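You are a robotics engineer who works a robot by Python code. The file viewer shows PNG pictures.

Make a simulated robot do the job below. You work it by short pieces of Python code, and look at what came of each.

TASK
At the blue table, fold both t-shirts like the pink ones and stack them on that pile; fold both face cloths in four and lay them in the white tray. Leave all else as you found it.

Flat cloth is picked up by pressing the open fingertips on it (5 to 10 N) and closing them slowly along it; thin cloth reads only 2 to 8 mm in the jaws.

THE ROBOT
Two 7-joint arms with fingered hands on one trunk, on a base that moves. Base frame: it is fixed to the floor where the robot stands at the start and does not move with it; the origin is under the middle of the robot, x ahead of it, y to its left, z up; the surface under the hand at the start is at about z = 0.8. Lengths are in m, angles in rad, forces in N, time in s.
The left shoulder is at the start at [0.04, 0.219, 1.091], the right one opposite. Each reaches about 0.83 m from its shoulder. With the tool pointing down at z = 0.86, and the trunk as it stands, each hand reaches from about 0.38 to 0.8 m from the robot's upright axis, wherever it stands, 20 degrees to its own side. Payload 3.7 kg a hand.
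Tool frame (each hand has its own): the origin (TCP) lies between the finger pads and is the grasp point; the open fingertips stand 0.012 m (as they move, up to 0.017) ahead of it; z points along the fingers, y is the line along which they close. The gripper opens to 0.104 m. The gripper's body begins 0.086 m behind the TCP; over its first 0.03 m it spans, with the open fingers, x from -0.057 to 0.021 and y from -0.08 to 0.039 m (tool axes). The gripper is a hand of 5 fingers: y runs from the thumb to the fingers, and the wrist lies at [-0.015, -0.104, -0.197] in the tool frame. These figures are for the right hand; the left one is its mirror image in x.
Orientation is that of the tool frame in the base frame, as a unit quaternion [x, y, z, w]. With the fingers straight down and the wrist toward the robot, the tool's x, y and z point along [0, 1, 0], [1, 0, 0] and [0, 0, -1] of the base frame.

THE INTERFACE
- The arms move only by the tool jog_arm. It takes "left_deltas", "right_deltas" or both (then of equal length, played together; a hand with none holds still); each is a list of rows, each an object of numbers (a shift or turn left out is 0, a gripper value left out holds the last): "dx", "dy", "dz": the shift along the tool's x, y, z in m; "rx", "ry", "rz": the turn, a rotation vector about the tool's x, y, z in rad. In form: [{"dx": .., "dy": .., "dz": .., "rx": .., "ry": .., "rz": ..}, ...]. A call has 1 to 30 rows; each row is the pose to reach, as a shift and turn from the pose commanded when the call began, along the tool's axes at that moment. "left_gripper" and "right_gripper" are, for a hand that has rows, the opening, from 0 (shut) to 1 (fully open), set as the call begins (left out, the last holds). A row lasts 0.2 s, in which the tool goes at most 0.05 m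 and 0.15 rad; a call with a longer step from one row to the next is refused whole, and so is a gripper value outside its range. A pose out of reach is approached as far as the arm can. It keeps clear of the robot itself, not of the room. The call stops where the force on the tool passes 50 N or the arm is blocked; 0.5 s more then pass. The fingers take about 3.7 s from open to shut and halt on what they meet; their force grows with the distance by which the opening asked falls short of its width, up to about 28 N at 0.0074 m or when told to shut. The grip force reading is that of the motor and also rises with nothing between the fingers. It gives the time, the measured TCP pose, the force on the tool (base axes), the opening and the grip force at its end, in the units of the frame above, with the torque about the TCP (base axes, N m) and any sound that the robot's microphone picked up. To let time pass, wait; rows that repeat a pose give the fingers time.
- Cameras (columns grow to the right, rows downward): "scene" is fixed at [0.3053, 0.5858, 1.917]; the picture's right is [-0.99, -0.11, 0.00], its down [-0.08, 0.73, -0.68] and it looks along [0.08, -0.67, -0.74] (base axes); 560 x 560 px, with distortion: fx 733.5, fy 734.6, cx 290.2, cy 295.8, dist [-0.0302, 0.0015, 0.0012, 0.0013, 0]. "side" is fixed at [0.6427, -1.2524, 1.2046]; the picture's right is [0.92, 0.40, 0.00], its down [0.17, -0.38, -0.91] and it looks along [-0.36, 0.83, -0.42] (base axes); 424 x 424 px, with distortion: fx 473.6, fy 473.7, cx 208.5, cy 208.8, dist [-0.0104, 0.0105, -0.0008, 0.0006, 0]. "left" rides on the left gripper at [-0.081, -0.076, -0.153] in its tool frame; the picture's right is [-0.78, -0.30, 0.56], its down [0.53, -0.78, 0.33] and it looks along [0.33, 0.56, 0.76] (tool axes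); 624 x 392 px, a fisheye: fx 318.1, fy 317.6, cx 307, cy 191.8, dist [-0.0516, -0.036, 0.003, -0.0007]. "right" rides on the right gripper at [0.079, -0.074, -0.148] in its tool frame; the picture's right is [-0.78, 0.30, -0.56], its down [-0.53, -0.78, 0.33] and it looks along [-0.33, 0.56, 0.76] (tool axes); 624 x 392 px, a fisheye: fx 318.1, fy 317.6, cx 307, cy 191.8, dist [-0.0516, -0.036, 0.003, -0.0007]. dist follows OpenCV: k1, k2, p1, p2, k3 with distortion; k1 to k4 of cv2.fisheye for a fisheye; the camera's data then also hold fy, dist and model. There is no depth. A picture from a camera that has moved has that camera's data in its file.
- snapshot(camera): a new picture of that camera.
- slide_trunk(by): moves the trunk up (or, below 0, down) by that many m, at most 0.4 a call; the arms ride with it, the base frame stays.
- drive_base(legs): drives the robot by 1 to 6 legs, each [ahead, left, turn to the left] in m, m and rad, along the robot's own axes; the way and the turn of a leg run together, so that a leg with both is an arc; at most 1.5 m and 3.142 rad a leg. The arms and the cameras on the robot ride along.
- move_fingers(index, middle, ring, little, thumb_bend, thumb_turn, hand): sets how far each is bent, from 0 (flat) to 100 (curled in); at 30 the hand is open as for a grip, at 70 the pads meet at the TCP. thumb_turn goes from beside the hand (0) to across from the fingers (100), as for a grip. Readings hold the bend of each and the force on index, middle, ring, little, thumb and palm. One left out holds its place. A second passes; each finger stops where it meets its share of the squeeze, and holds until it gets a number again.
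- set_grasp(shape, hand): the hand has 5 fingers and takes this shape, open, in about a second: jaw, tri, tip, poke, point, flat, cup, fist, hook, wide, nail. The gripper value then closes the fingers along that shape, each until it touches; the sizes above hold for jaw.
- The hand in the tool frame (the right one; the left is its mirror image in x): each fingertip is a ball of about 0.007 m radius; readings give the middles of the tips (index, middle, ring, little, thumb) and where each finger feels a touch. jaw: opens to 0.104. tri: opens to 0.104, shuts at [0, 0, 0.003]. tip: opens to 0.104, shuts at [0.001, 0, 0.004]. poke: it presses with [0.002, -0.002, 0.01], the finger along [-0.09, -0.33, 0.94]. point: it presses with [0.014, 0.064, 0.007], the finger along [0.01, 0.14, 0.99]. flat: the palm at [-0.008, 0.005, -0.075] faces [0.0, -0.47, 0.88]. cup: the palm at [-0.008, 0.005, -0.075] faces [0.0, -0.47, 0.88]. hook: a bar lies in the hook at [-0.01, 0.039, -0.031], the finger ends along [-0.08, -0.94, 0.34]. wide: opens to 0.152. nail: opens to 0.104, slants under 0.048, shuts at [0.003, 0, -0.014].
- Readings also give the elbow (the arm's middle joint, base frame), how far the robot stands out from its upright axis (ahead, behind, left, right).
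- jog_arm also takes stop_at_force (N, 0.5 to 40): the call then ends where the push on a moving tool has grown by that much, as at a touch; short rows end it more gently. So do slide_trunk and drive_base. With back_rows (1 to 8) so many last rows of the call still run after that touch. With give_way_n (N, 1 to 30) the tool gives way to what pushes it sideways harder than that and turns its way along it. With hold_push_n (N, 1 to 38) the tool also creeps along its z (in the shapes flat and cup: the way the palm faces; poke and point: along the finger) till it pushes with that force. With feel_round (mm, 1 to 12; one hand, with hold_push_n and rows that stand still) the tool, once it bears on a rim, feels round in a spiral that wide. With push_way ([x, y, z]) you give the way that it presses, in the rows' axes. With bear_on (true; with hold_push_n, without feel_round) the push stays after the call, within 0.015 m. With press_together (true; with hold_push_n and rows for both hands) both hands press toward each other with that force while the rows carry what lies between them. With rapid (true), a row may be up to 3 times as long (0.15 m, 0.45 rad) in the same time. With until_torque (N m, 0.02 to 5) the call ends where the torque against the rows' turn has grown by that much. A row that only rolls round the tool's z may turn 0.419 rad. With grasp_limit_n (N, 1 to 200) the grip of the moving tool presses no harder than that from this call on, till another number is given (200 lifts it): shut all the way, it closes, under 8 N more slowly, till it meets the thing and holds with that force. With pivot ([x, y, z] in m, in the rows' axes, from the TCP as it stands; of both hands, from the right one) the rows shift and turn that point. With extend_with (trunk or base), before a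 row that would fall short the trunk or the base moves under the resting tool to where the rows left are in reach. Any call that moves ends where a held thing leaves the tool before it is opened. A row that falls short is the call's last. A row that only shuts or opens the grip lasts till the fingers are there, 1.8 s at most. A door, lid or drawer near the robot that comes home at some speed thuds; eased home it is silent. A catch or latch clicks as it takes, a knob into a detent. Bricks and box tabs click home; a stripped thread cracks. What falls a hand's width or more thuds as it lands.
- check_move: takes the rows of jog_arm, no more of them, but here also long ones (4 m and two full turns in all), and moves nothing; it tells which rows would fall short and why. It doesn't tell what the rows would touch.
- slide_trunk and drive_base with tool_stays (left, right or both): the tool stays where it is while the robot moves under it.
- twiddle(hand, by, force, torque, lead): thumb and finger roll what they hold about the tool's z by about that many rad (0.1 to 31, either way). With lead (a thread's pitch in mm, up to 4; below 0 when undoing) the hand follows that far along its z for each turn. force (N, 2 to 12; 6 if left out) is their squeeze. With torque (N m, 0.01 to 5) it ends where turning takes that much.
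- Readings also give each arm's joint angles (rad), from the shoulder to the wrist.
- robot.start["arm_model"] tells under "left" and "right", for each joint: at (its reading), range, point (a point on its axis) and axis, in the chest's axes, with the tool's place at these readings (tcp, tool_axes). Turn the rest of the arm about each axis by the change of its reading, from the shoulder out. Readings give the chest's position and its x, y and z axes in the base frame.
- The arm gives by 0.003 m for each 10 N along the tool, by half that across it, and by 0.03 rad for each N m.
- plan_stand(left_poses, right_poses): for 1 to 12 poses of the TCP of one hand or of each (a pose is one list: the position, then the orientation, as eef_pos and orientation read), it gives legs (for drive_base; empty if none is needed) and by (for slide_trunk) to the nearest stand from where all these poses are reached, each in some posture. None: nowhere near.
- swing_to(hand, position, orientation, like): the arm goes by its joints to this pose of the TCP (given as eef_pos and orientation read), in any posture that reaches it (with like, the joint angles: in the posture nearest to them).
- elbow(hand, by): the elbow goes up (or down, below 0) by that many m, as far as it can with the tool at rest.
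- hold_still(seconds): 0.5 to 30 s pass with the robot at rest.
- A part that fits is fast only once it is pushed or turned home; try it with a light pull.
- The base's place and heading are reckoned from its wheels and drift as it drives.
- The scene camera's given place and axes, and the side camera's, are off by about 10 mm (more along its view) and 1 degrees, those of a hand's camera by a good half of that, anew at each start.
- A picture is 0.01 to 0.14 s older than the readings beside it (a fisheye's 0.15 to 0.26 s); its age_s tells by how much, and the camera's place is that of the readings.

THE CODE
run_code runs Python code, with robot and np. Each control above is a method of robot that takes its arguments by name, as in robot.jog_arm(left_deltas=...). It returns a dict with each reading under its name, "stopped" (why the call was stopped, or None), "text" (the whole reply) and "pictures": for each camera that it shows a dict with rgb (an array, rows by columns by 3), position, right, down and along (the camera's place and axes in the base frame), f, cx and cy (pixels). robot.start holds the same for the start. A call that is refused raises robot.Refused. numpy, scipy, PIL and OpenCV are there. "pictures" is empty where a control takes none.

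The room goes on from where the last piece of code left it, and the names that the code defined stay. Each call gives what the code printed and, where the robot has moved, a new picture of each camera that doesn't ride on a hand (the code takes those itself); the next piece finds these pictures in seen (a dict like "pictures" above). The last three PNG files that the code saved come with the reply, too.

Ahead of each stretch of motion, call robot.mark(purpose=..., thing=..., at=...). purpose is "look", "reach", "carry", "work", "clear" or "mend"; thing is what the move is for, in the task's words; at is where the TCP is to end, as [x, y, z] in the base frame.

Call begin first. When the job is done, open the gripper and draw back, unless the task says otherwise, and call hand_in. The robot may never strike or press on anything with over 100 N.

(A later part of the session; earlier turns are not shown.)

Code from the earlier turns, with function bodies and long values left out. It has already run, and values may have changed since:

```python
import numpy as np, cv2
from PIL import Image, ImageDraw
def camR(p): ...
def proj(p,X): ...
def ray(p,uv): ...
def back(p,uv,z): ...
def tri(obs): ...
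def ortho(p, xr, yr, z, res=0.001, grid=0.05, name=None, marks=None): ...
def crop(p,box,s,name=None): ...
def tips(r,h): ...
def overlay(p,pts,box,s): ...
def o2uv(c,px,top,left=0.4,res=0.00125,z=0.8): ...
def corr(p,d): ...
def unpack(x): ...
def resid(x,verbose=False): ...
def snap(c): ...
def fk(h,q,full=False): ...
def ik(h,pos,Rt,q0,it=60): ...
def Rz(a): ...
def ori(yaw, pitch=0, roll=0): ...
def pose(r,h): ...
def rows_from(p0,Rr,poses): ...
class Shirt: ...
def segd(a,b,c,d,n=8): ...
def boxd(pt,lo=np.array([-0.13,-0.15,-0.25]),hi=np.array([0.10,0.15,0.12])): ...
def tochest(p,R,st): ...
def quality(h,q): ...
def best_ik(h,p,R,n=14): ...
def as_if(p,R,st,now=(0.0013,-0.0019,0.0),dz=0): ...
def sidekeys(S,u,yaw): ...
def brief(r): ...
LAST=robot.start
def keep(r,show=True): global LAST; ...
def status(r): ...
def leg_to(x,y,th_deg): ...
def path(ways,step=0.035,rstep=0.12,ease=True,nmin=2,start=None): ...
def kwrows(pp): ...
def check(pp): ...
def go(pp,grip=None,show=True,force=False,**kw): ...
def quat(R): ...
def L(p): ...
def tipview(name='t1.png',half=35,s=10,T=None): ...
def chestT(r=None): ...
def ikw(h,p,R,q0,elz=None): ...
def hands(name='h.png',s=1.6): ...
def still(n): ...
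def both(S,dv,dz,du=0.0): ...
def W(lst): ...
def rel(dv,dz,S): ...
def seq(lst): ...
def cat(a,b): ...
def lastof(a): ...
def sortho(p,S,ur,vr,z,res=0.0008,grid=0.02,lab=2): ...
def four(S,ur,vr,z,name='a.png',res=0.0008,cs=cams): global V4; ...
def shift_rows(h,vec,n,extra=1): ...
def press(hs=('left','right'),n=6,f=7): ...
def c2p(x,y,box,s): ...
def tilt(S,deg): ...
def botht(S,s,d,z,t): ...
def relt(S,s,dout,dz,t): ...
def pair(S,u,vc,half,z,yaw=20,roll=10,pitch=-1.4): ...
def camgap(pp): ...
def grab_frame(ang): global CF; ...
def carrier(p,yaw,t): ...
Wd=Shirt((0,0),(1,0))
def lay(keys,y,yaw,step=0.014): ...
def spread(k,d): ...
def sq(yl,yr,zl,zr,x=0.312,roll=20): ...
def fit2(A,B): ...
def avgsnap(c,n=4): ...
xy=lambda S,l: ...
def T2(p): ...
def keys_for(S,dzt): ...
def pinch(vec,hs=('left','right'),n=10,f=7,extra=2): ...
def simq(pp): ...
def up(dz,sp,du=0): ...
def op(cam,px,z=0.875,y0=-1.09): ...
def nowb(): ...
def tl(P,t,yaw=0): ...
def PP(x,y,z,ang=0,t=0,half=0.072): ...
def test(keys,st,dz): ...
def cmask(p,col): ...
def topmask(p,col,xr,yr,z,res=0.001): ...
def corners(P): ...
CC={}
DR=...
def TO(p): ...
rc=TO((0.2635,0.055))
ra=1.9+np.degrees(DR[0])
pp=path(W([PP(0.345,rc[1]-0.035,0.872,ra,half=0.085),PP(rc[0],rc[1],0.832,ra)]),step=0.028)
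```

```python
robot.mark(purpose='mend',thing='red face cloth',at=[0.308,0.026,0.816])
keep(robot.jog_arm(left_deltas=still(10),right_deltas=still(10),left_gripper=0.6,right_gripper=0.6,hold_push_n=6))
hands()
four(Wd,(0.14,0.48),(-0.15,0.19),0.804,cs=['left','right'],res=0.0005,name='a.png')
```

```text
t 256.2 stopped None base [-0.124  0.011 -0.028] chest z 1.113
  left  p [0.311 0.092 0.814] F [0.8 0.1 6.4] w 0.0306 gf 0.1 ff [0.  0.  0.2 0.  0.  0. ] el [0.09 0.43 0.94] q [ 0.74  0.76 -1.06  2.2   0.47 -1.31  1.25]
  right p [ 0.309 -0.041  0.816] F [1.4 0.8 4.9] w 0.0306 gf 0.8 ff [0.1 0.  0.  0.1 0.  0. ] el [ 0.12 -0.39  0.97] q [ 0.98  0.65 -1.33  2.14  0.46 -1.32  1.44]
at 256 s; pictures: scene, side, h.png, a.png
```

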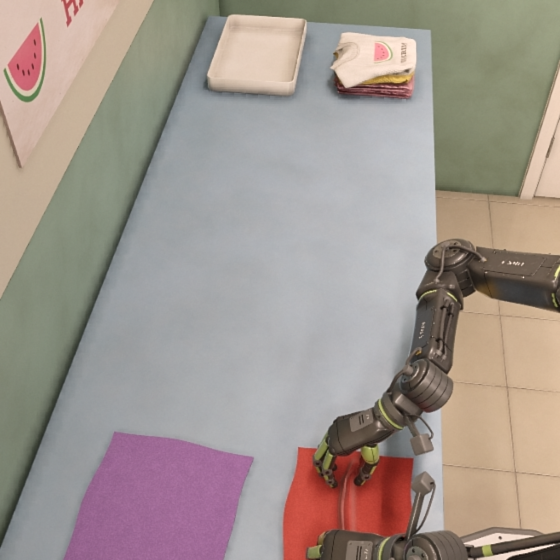

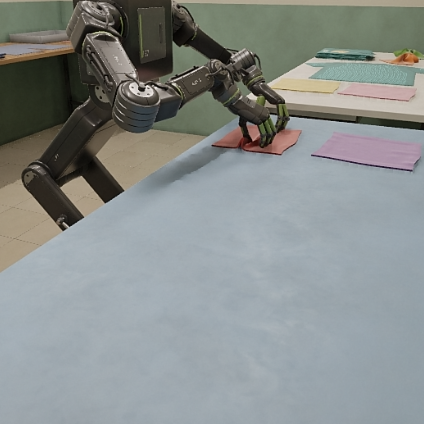

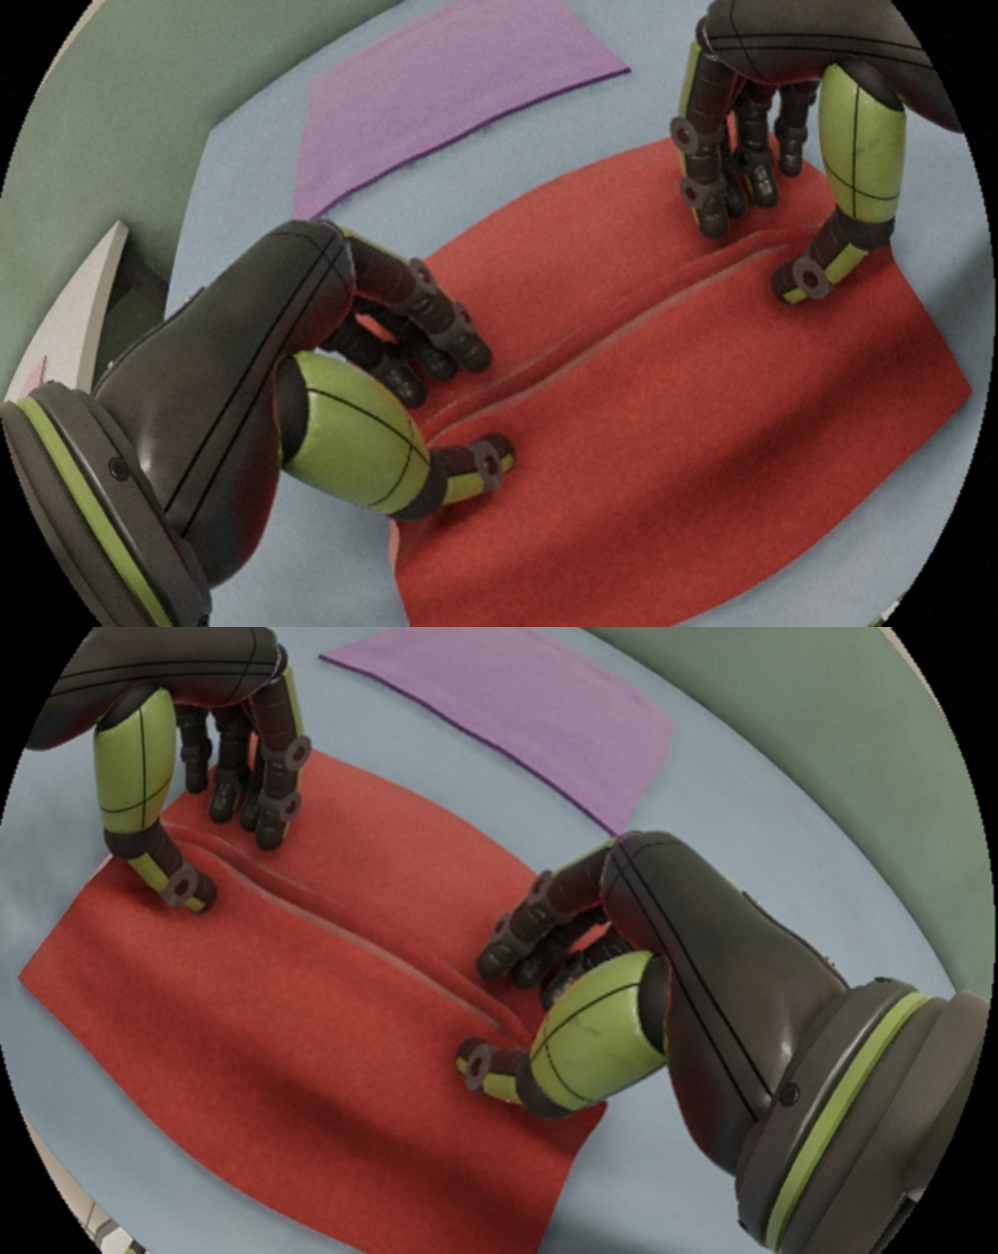

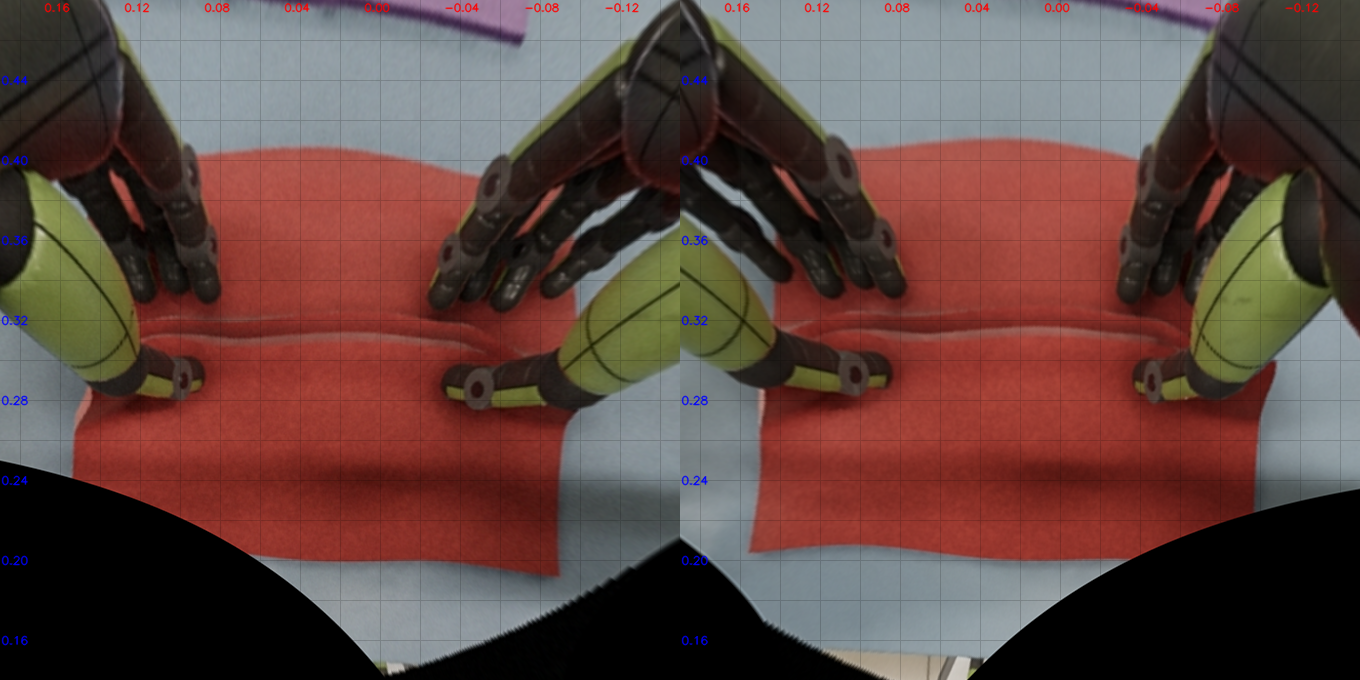

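```python
keep(robot.jog_arm(left_deltas=still(12),right_deltas=still(12),left_gripper=0.9,right_gripper=0.9,hold_push_n=7))
print(LAST['left_moment'],LAST['right_moment'],LAST['left_fingertips'])
hands()
four(Wd,(0.14,0.48),(-0.15,0.19),0.804,cs=['left','right'],res=0.0005,name='a.png')
```

```text
t 259.7 stopped None base [-0.123  0.011 -0.028] chest z 1.113
  left  p [0.31  0.092 0.814] F [0.2 0.  8.5] w 0.0904 gf 0.4 ff [0. 0. 0. 0. 0. 0.] el [0.09 0.43 0.94] q [ 0.74  0.76 -1.06  2.2   0.48 -1.31  1.25]
  right p [ 0.308 -0.041  0.816] F [1.3 1.3 6.4] w 0.0815 gf 0.5 ff [0.1 0.  0.  0.  0.  0.1] el [ 0.12 -0.39  0.97] q [ 0.97  0.65 -1.33  2.14  0.48 -1.32  1.44]
[0.04, 0.18, 0.01] [-0.1, 0.16, -0.06] [[-0.0049, 0.0479, 0.0058], [0.0112, 0.0539, 0.0046], [0.0275, 0.0497, -0.0006], [0.0423, 0.0505, -0.0152], [-0.002, -0.0497, 0.003]]
at 260 s; pictures: scene, side, h.png, a.png
```

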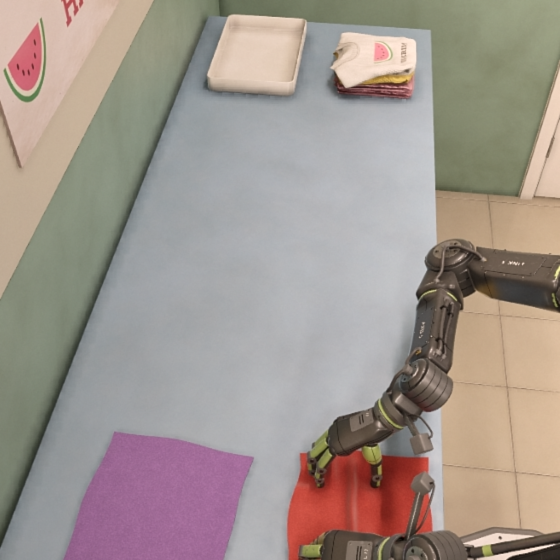

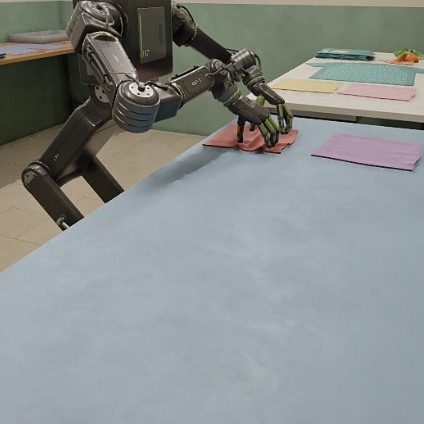

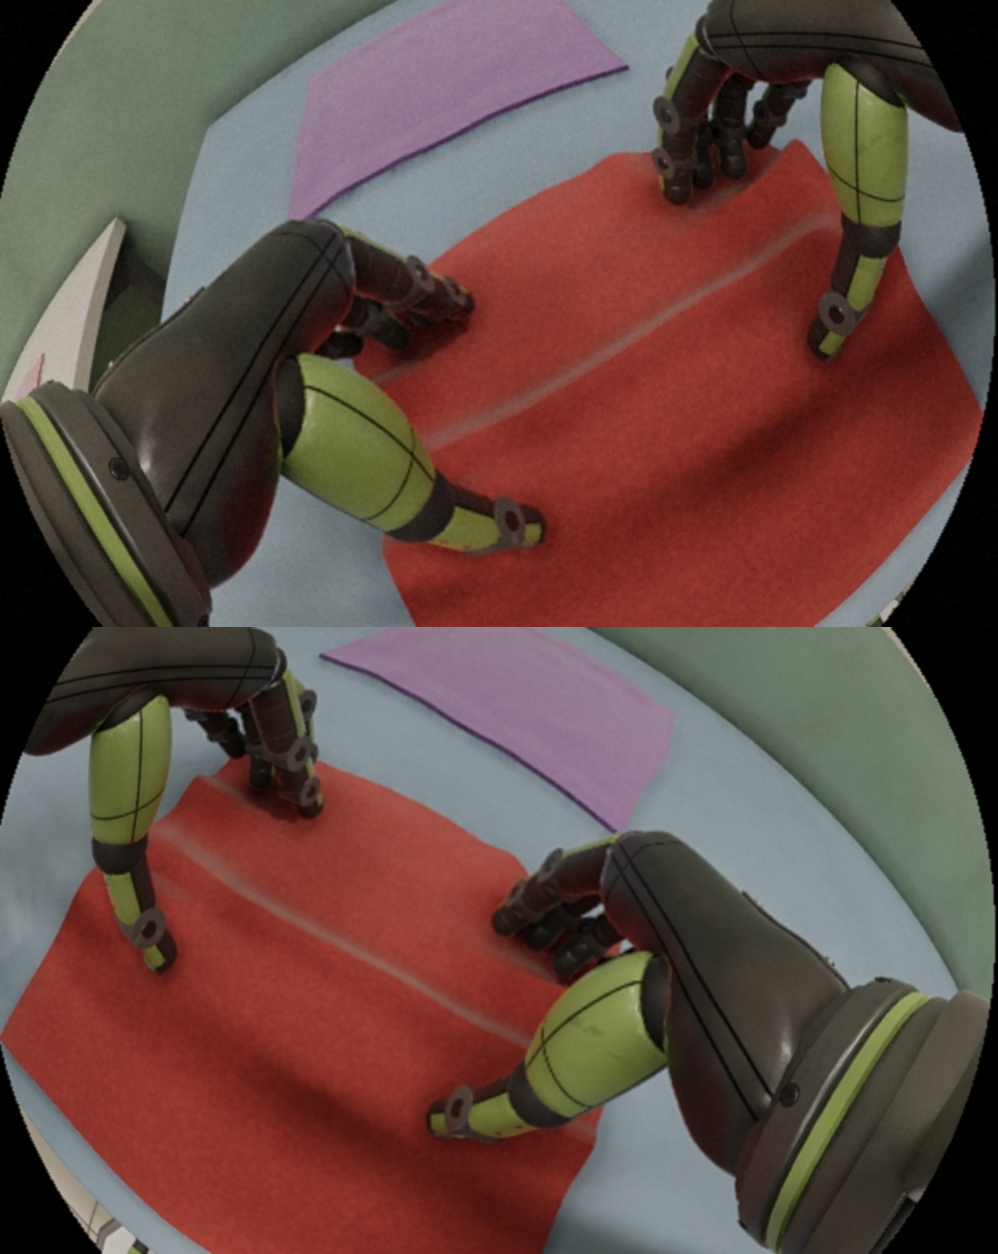

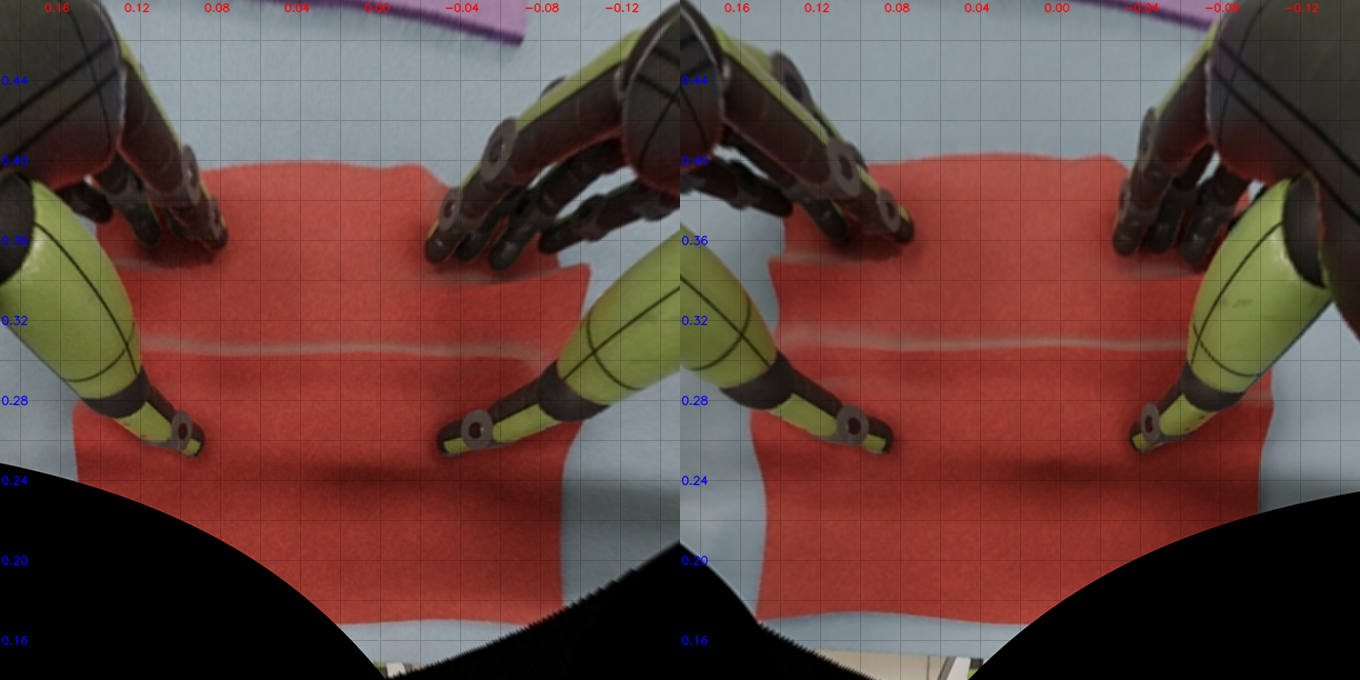

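```python
go(path(W([PP(0.307,0.026,0.828,ra,half=0.0705)]),step=0.007))
pp=path(W([PP(0.294,0.024,0.831,ra)]),step=0.004,nmin=6)
go(pp,grip={'left':0.3,'right':0.3})
print(LAST['left_fingertips'],LAST['right_fingertips'])
hands()
four(Wd,(0.14,0.48),(-0.15,0.19),0.804,cs=['left','right'],res=0.0005,name='a.png')
crop(avgsnap('side',4),(185,105,325,175),8,'c.png')
```

```text
t 261.0 stopped None base [-0.124  0.011 -0.028] chest z 1.113
  left  p [0.307 0.097 0.824] F [-0.2  0.2  0.2] w 0.0959 gf 0.2 ff [0.  0.  0.  0.  0.  0.1] el [0.09 0.44 0.95] q [ 0.75  0.78 -1.04  2.23  0.5  -1.34  1.25]
  right p [ 0.306 -0.045  0.823] F [-0.3  0.4  0. ] w 0.0952 gf 0.1 ff [0.  0.  0.  0.1 0.  0. ] el [ 0.12 -0.4   0.97] q [ 0.98  0.67 -1.32  2.17  0.49 -1.34  1.43]
t 262.7 stopped None base [-0.124  0.011 -0.028] chest z 1.113
  left  p [0.294 0.096 0.831] F [-0.7 -0.2  0.5] w 0.0310 gf 0.0 ff [0.  0.  0.  0.1 0.1 0. ] el [0.09 0.44 0.95] q [ 0.74  0.78 -1.03  2.28  0.5  -1.38  1.27]
  right p [ 0.293 -0.048  0.831] F [0.  0.5 0. ] w 0.0315 gf 0.1 ff [0.  0.2 0.  0.  0.  0. ] el [ 0.12 -0.4   0.98] q [ 0.98  0.68 -1.31  2.23  0.49 -1.38  1.45]
[[-0.0063, 0.0225, 0.0039], [0.011, 0.0233, 0.0048], [0.0285, 0.0238, -0.0003], [0.0433, 0.0262, -0.0124], [-0.0003, -0.0243, 0.0031]] [[0.006, 0.0222, 0.0043], [-0.0109, 0.022, 0.0033], [-0.0283, 0.0233, 0.0002], [-0.0427, 0.0254, -0.0124], [-0.0003, -0.022, 0.0029]]
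at 263 s; pictures: scene, side, h.png, a.png, c.png
```

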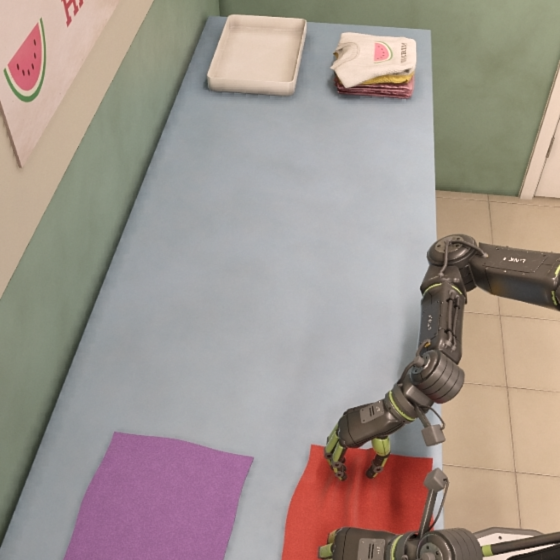

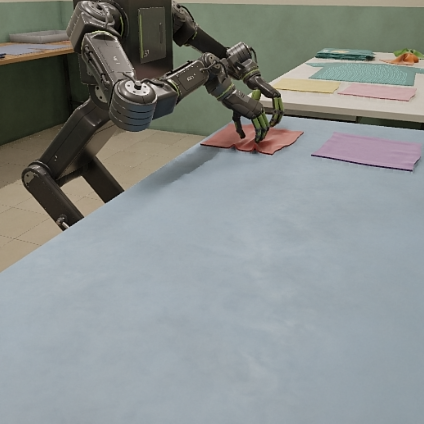

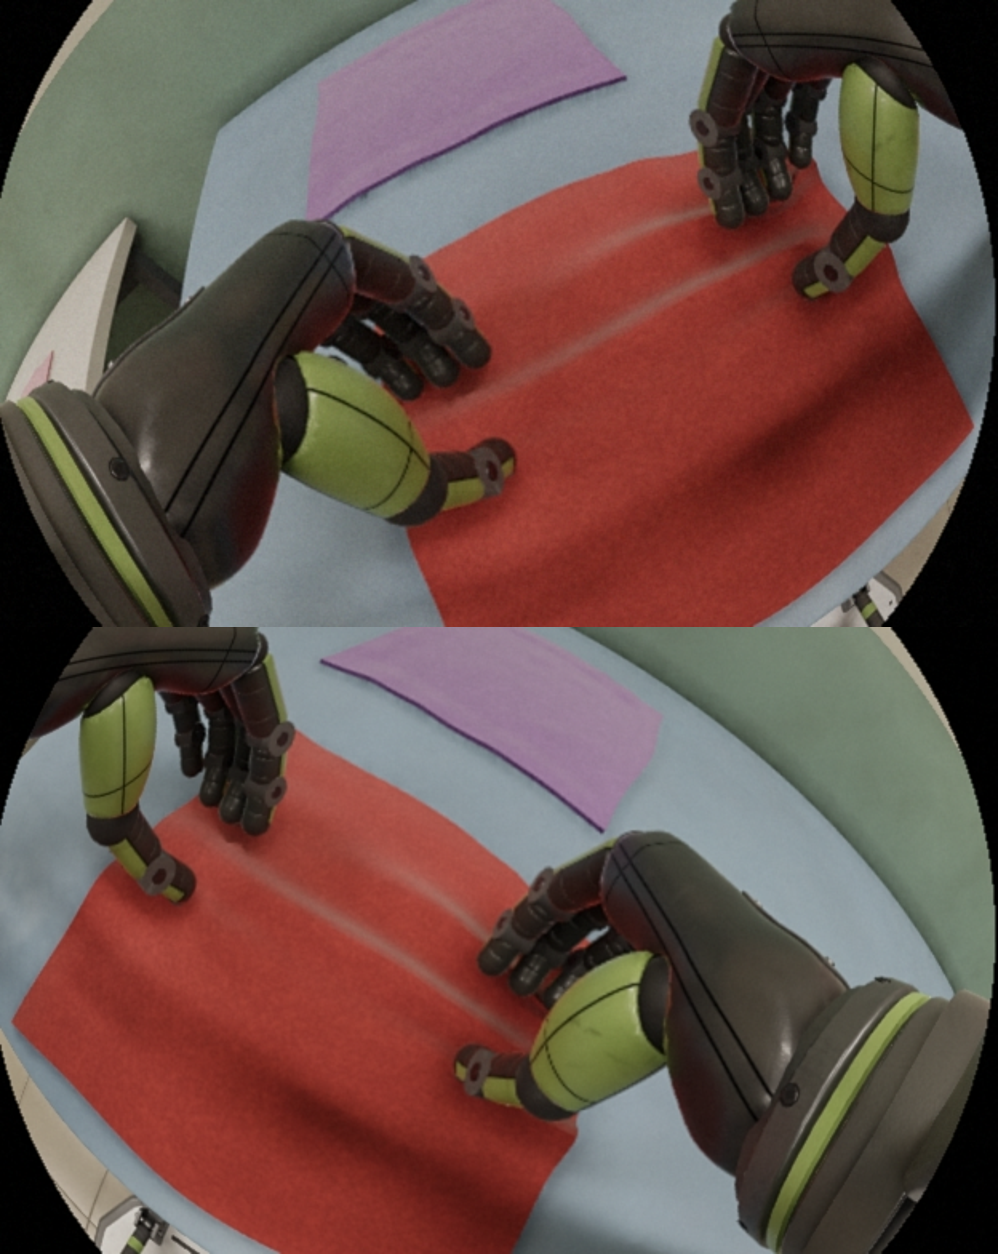

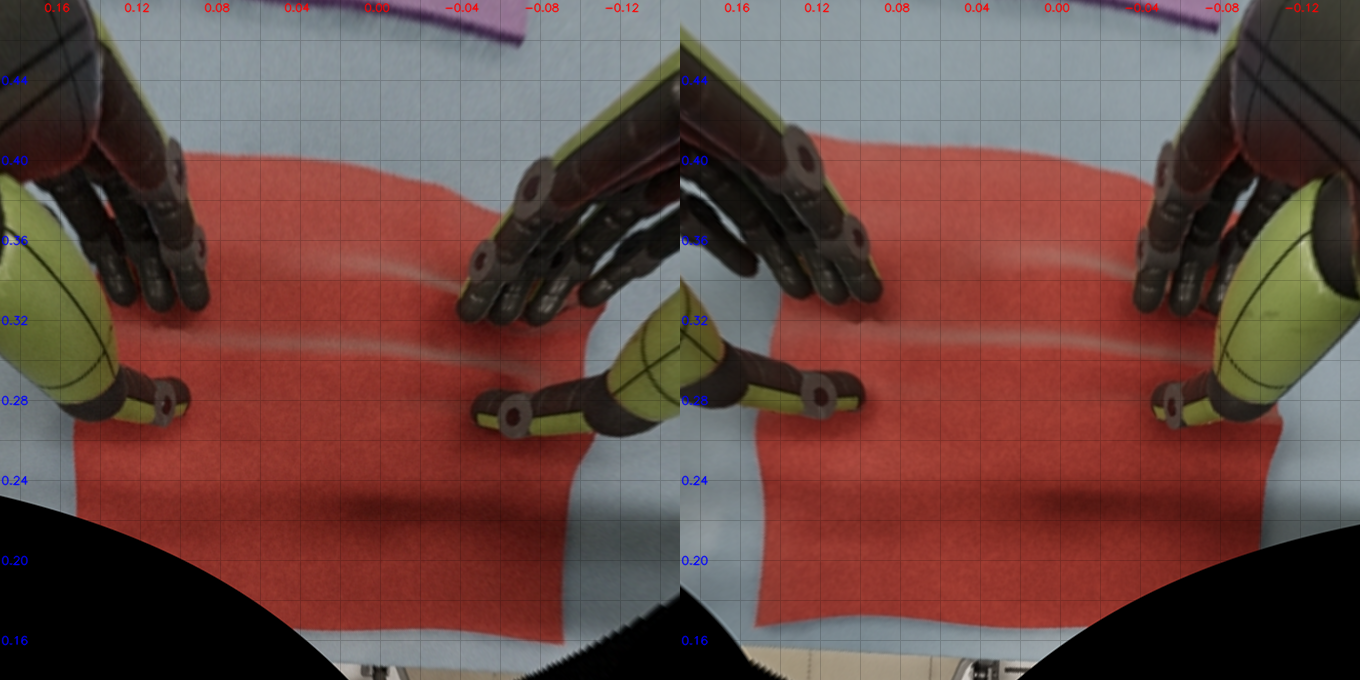

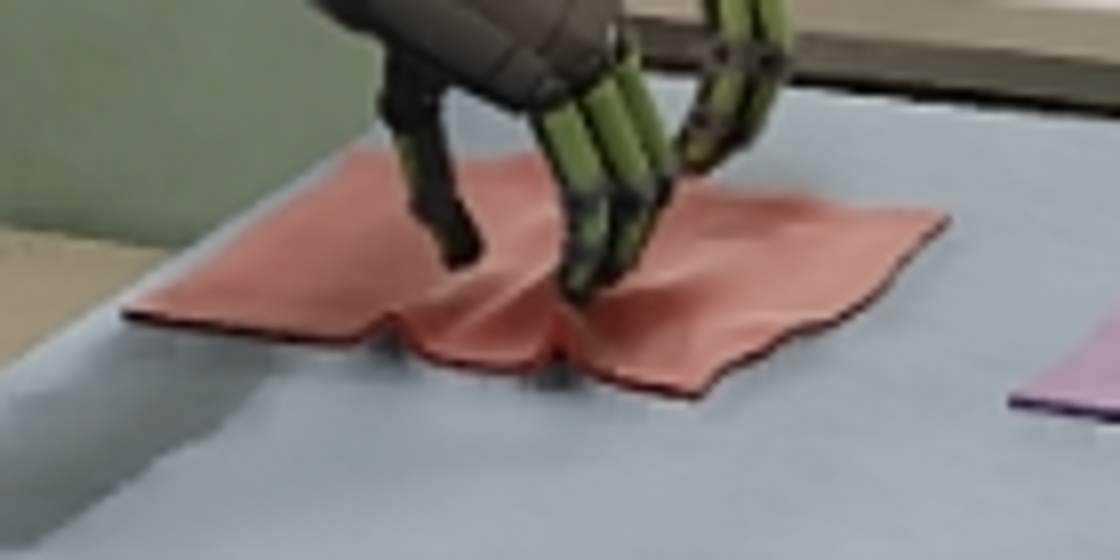

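```python
robot.mark(purpose='reach',thing='red face cloth',at=[0.282,0.024,0.815])
go(path(W([PP(0.2815,0.024,0.826,-2.6,half=0.073)]),step=0.007),show=False)
press(n=6,f=7)
pinch(np.zeros(3),n=8,f=7)
hands()
four(Wd,(0.14,0.48),(-0.15,0.19),0.804,cs=['left','right'],res=0.0005,name='a.png')
crop(avgsnap('side',4),(185,105,325,175),8,'c.png')
```

```text
t 265.8 stopped None base [-0.123  0.011 -0.026] chest z 1.113
  left  p [0.286 0.095 0.814] F [-1.   1.1  6.8] w 0.0306 gf 0.0 ff [0.1 0.1 0.  0.  0.1 0. ] el [0.08 0.44 0.94] q [ 0.7   0.8  -1.06  2.28  0.46 -1.32  1.25]
  right p [ 0.279 -0.046  0.818] F [ 1.3 -0.1  5.4] w 0.0272 gf 2.2 ff [0.1 0.  0.  0.  0.  0. ] el [ 0.11 -0.4   0.96] q [ 0.94  0.67 -1.33  2.25  0.42 -1.41  1.49]
{'left': [0.14, -0.14, 0.07], 'right': [-0.18, -0.12, 0.03]}
t 267.5 stopped stopped in row 1 (right hand): the held thing left the tool; the commanded pose is now the measured one base [-0.124  0.011 -0.028] chest z 1.113
  left  p [0.287 0.093 0.816] F [ 0.4 -0.5  3.5] w 0.0007 gf 0.0 ff [0.  0.  0.  0.  0.1 0.1] el [0.08 0.44 0.94] q [ 0.7   0.8  -1.06  2.28  0.46 -1.32  1.25]
  right p [ 0.279 -0.045  0.819] F [1.2 0.8 5. ] w 0.0000 gf 0.0 ff [0.1 0.  0.  0.  0.  0. ] el [ 0.11 -0.4   0.96] q [ 0.94  0.67 -1.33  2.25  0.41 -1.42  1.49]
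at 268 s; pictures: scene, side, h.png, a.png, c.png
```

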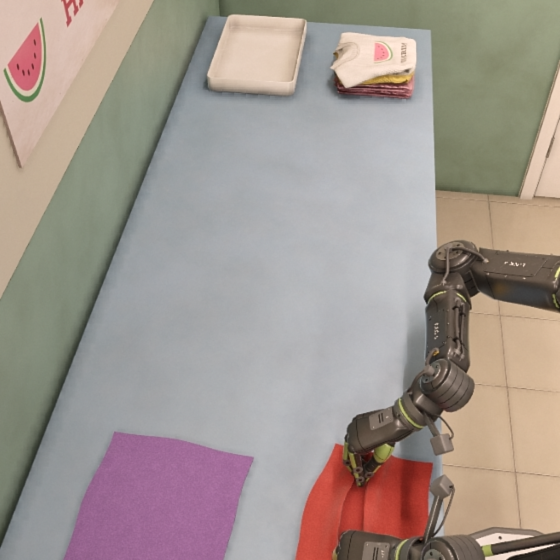

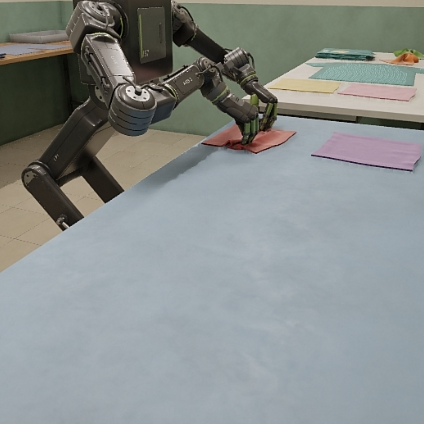

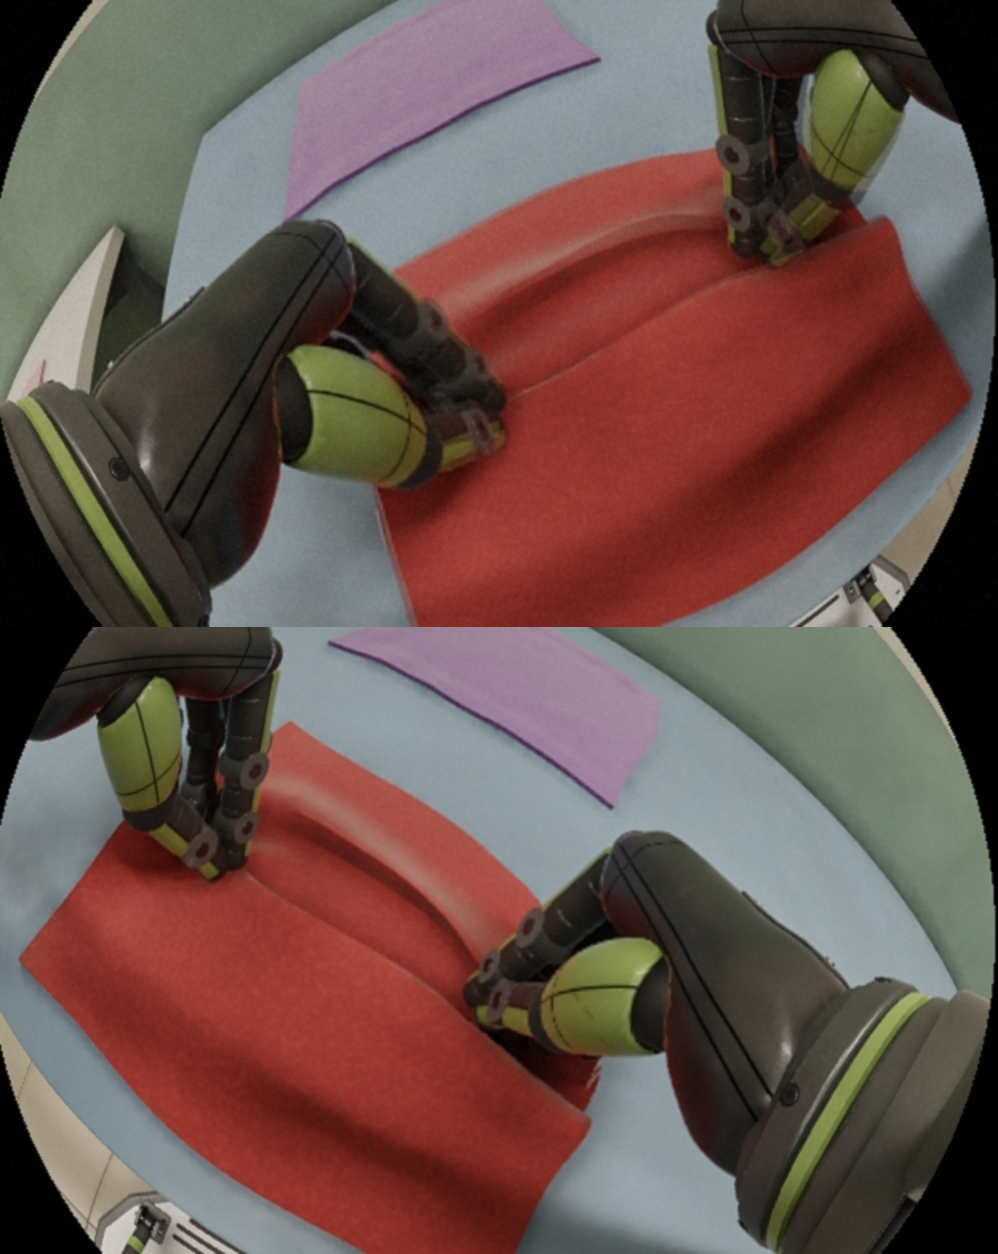

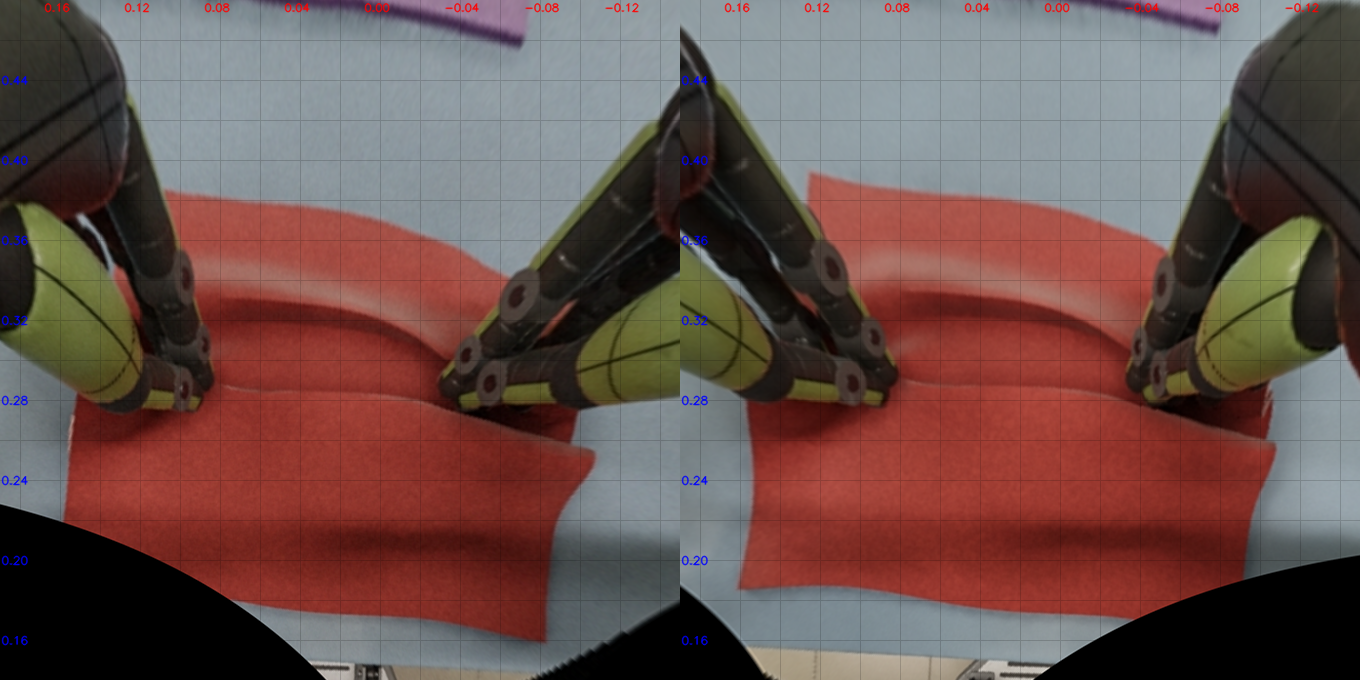

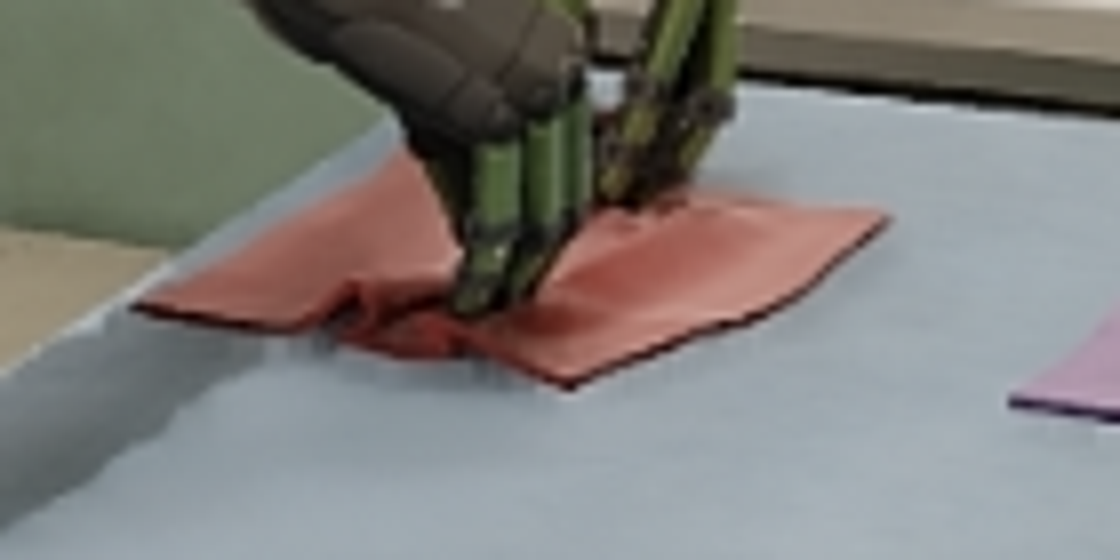

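```python
keep(robot.hold_still(seconds=0.5))
print(LAST['left_fingertips'],LAST['right_fingertips'])
pl,pr=avgsnap('left',3),avgsnap('right',3)
ims=[]
for p,box in [(pl,(230,190,370,310)),(pl,(410,90,570,227)),(pr,(70,80,210,200)),(pr,(260,190,400,310))]:
    ims.append(np.array(Image.fromarray(p['rgb']).crop(box).resize((700,600),Image.BICUBIC)))
im=np.vstack([np.hstack(ims[:2]),np.hstack(ims[2:])]).astype(float)
Image.fromarray((255*(im/255)**0.7).astype(np.uint8)).save('a.png')
```

```text
t 269.0 stopped None base [-0.124  0.011 -0.028] chest z 1.113
  left  p [0.286 0.093 0.816] F [-1.  -0.8  4.4] w 0.0000 gf 28.0 ff [0.  0.  0.  0.  0.1 0.1] el [0.08 0.44 0.94] q [ 0.7   0.79 -1.06  2.28  0.46 -1.32  1.25]
  right p [ 0.279 -0.045  0.819] F [0.7 1.2 4.5] w 0.0000 gf 28.1 ff [0.  0.1 0.  0.  0.  0.1] el [ 0.11 -0.4   0.96] q [ 0.94  0.67 -1.33  2.25  0.42 -1.42  1.49]
[[-0.0054, 0.0002, 0.003], [0.0121, 0.0056, 0.0051], [0.0273, 0.0007, -0.0003], [0.0432, 0.002, -0.0121], [0.0013, -0.0054, 0.0019]] [[0.0065, 0.0051, 0.0048], [-0.0106, 0.0012, 0.0053], [-0.0265, -0.0014, -0.0001], [-0.043, 0.0013, -0.0123], [-0.0014, 0.0024, 0.002]]
at 269 s; pictures: scene, side, a.png
```

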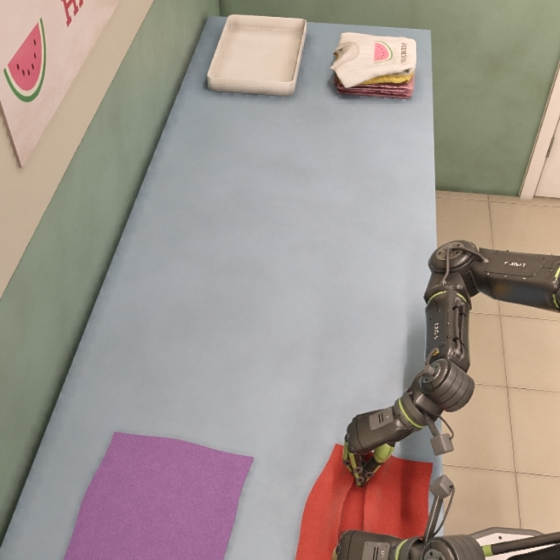

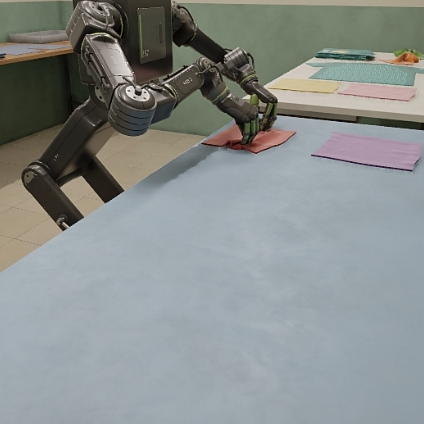

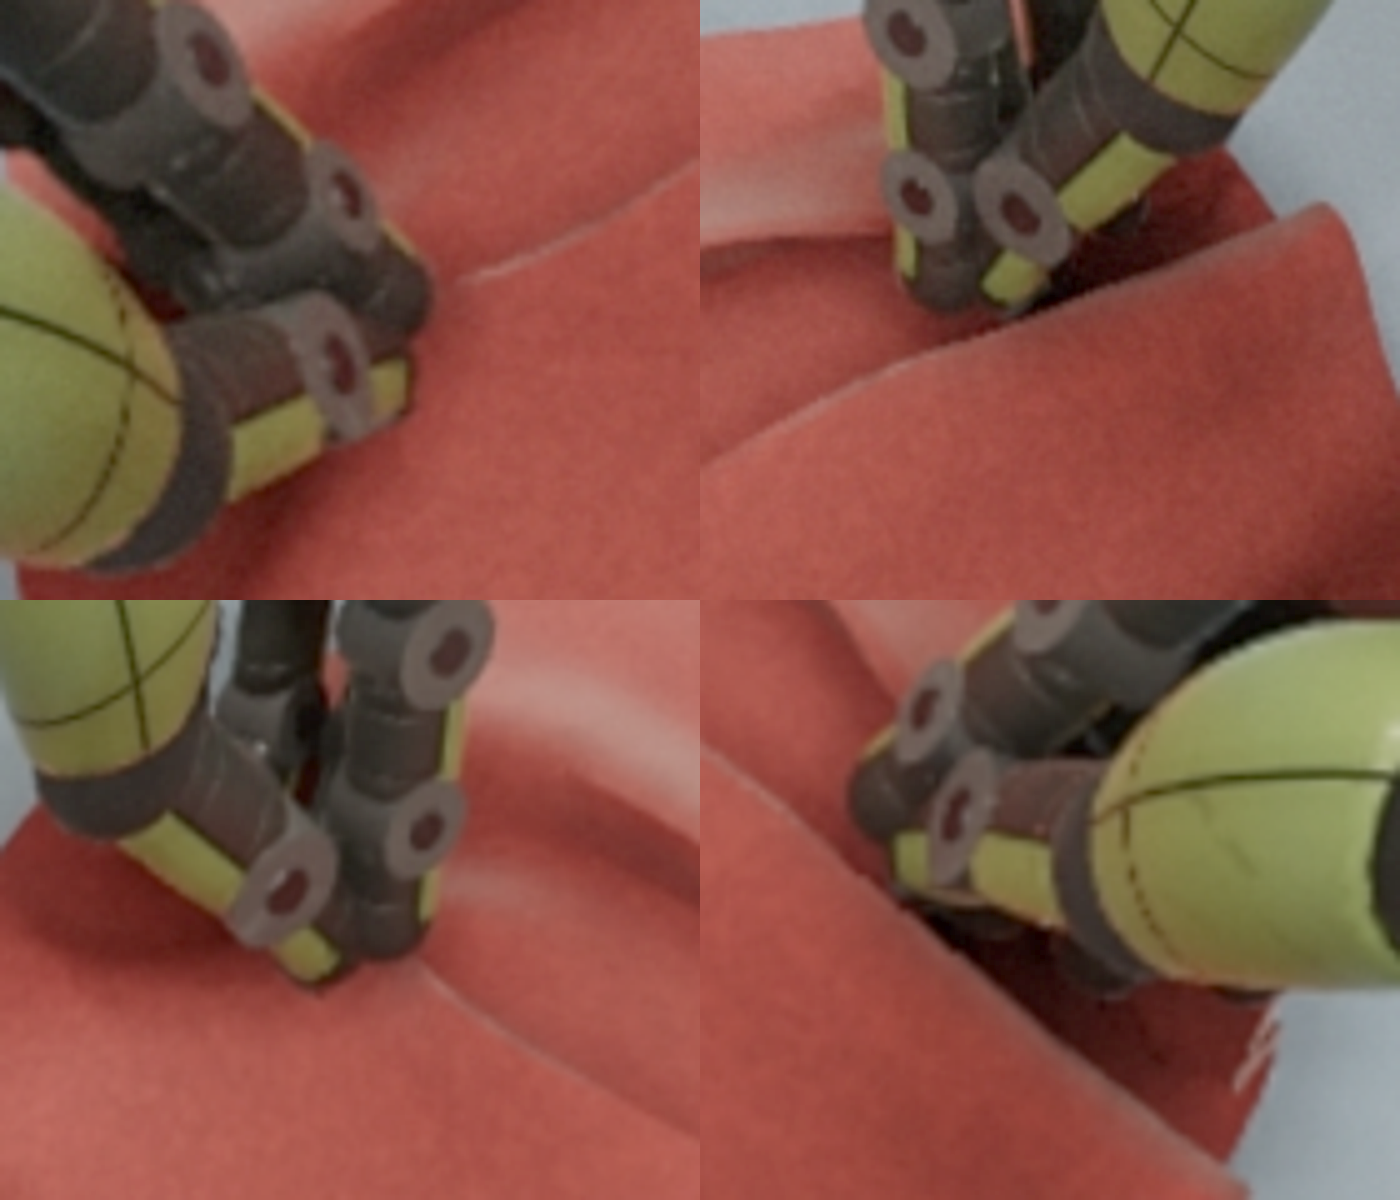

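```python
robot.mark(purpose='mend',thing='red face cloth',at=[0.33,0.02,0.84])
def HP(xl,yl,xr,yr,z,pitch=-2.7,roll=14,yaw=4,ang=0):
    return {'left':(np.array([xl,yl,z]),ori(ang-yaw,pitch,-roll)),'right':(np.array([xr,yr,z]),ori(ang+yaw,pitch,roll))}
pp=path(W([HP(0.286,0.096,0.279,-0.048,0.836,ang=-2.6),HP(0.305,0.097,0.29,-0.052,0.852,pitch=-6,ang=-2.6),HP(0.338,0.096,0.312,-0.056,0.848,pitch=-12,ang=-2.6)]),step=0.009)
print(camgap(pp))
go(pp,grip={'left':0.45,'right':0.45})
print(tips(LAST,'left'),tips(LAST,'right'))
hands()
four(Wd,(0.14,0.48),(-0.15,0.19),0.804,cs=['left','right','scene'],res=0.0006,name='a.png')
crop(avgsnap('side',4),(185,105,325,175),8,'c.png')
```

```text
[0.065 0.068 0.07  0.073 0.076 0.078 0.08  0.082 0.084 0.085]
t 271.4 stopped None base [-0.124  0.011 -0.028] chest z 1.113
  left  p [0.339 0.097 0.846] F [-0.5  0.1  0.3] w 0.0472 gf 0.0 ff [0.  0.1 0.  0.  0.  0.1] el [0.09 0.44 0.95] q [ 0.74  0.78 -1.    2.22  0.39 -1.24  1.2 ]
  right p [ 0.312 -0.056  0.845] F [-0.3  0.5  0. ] w 0.0470 gf 0.1 ff [0.1 0.  0.1 0.1 0.  0. ] el [ 0.11 -0.41  0.97] q [ 0.94  0.71 -1.3   2.26  0.3  -1.35  1.47]
[[0.369 0.087 0.85 ]
 [0.371 0.103 0.846]
 [0.372 0.12  0.846]
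 [0.376 0.137 0.855]
 [0.309 0.1   0.837]] [[ 0.343 -0.05   0.849]
 [ 0.343 -0.064  0.845]
 [ 0.345 -0.082  0.844]
 [ 0.346 -0.1    0.852]
 [ 0.282 -0.056  0.836]]
at 271 s; pictures: scene, side, h.png, a.png, c.png
```

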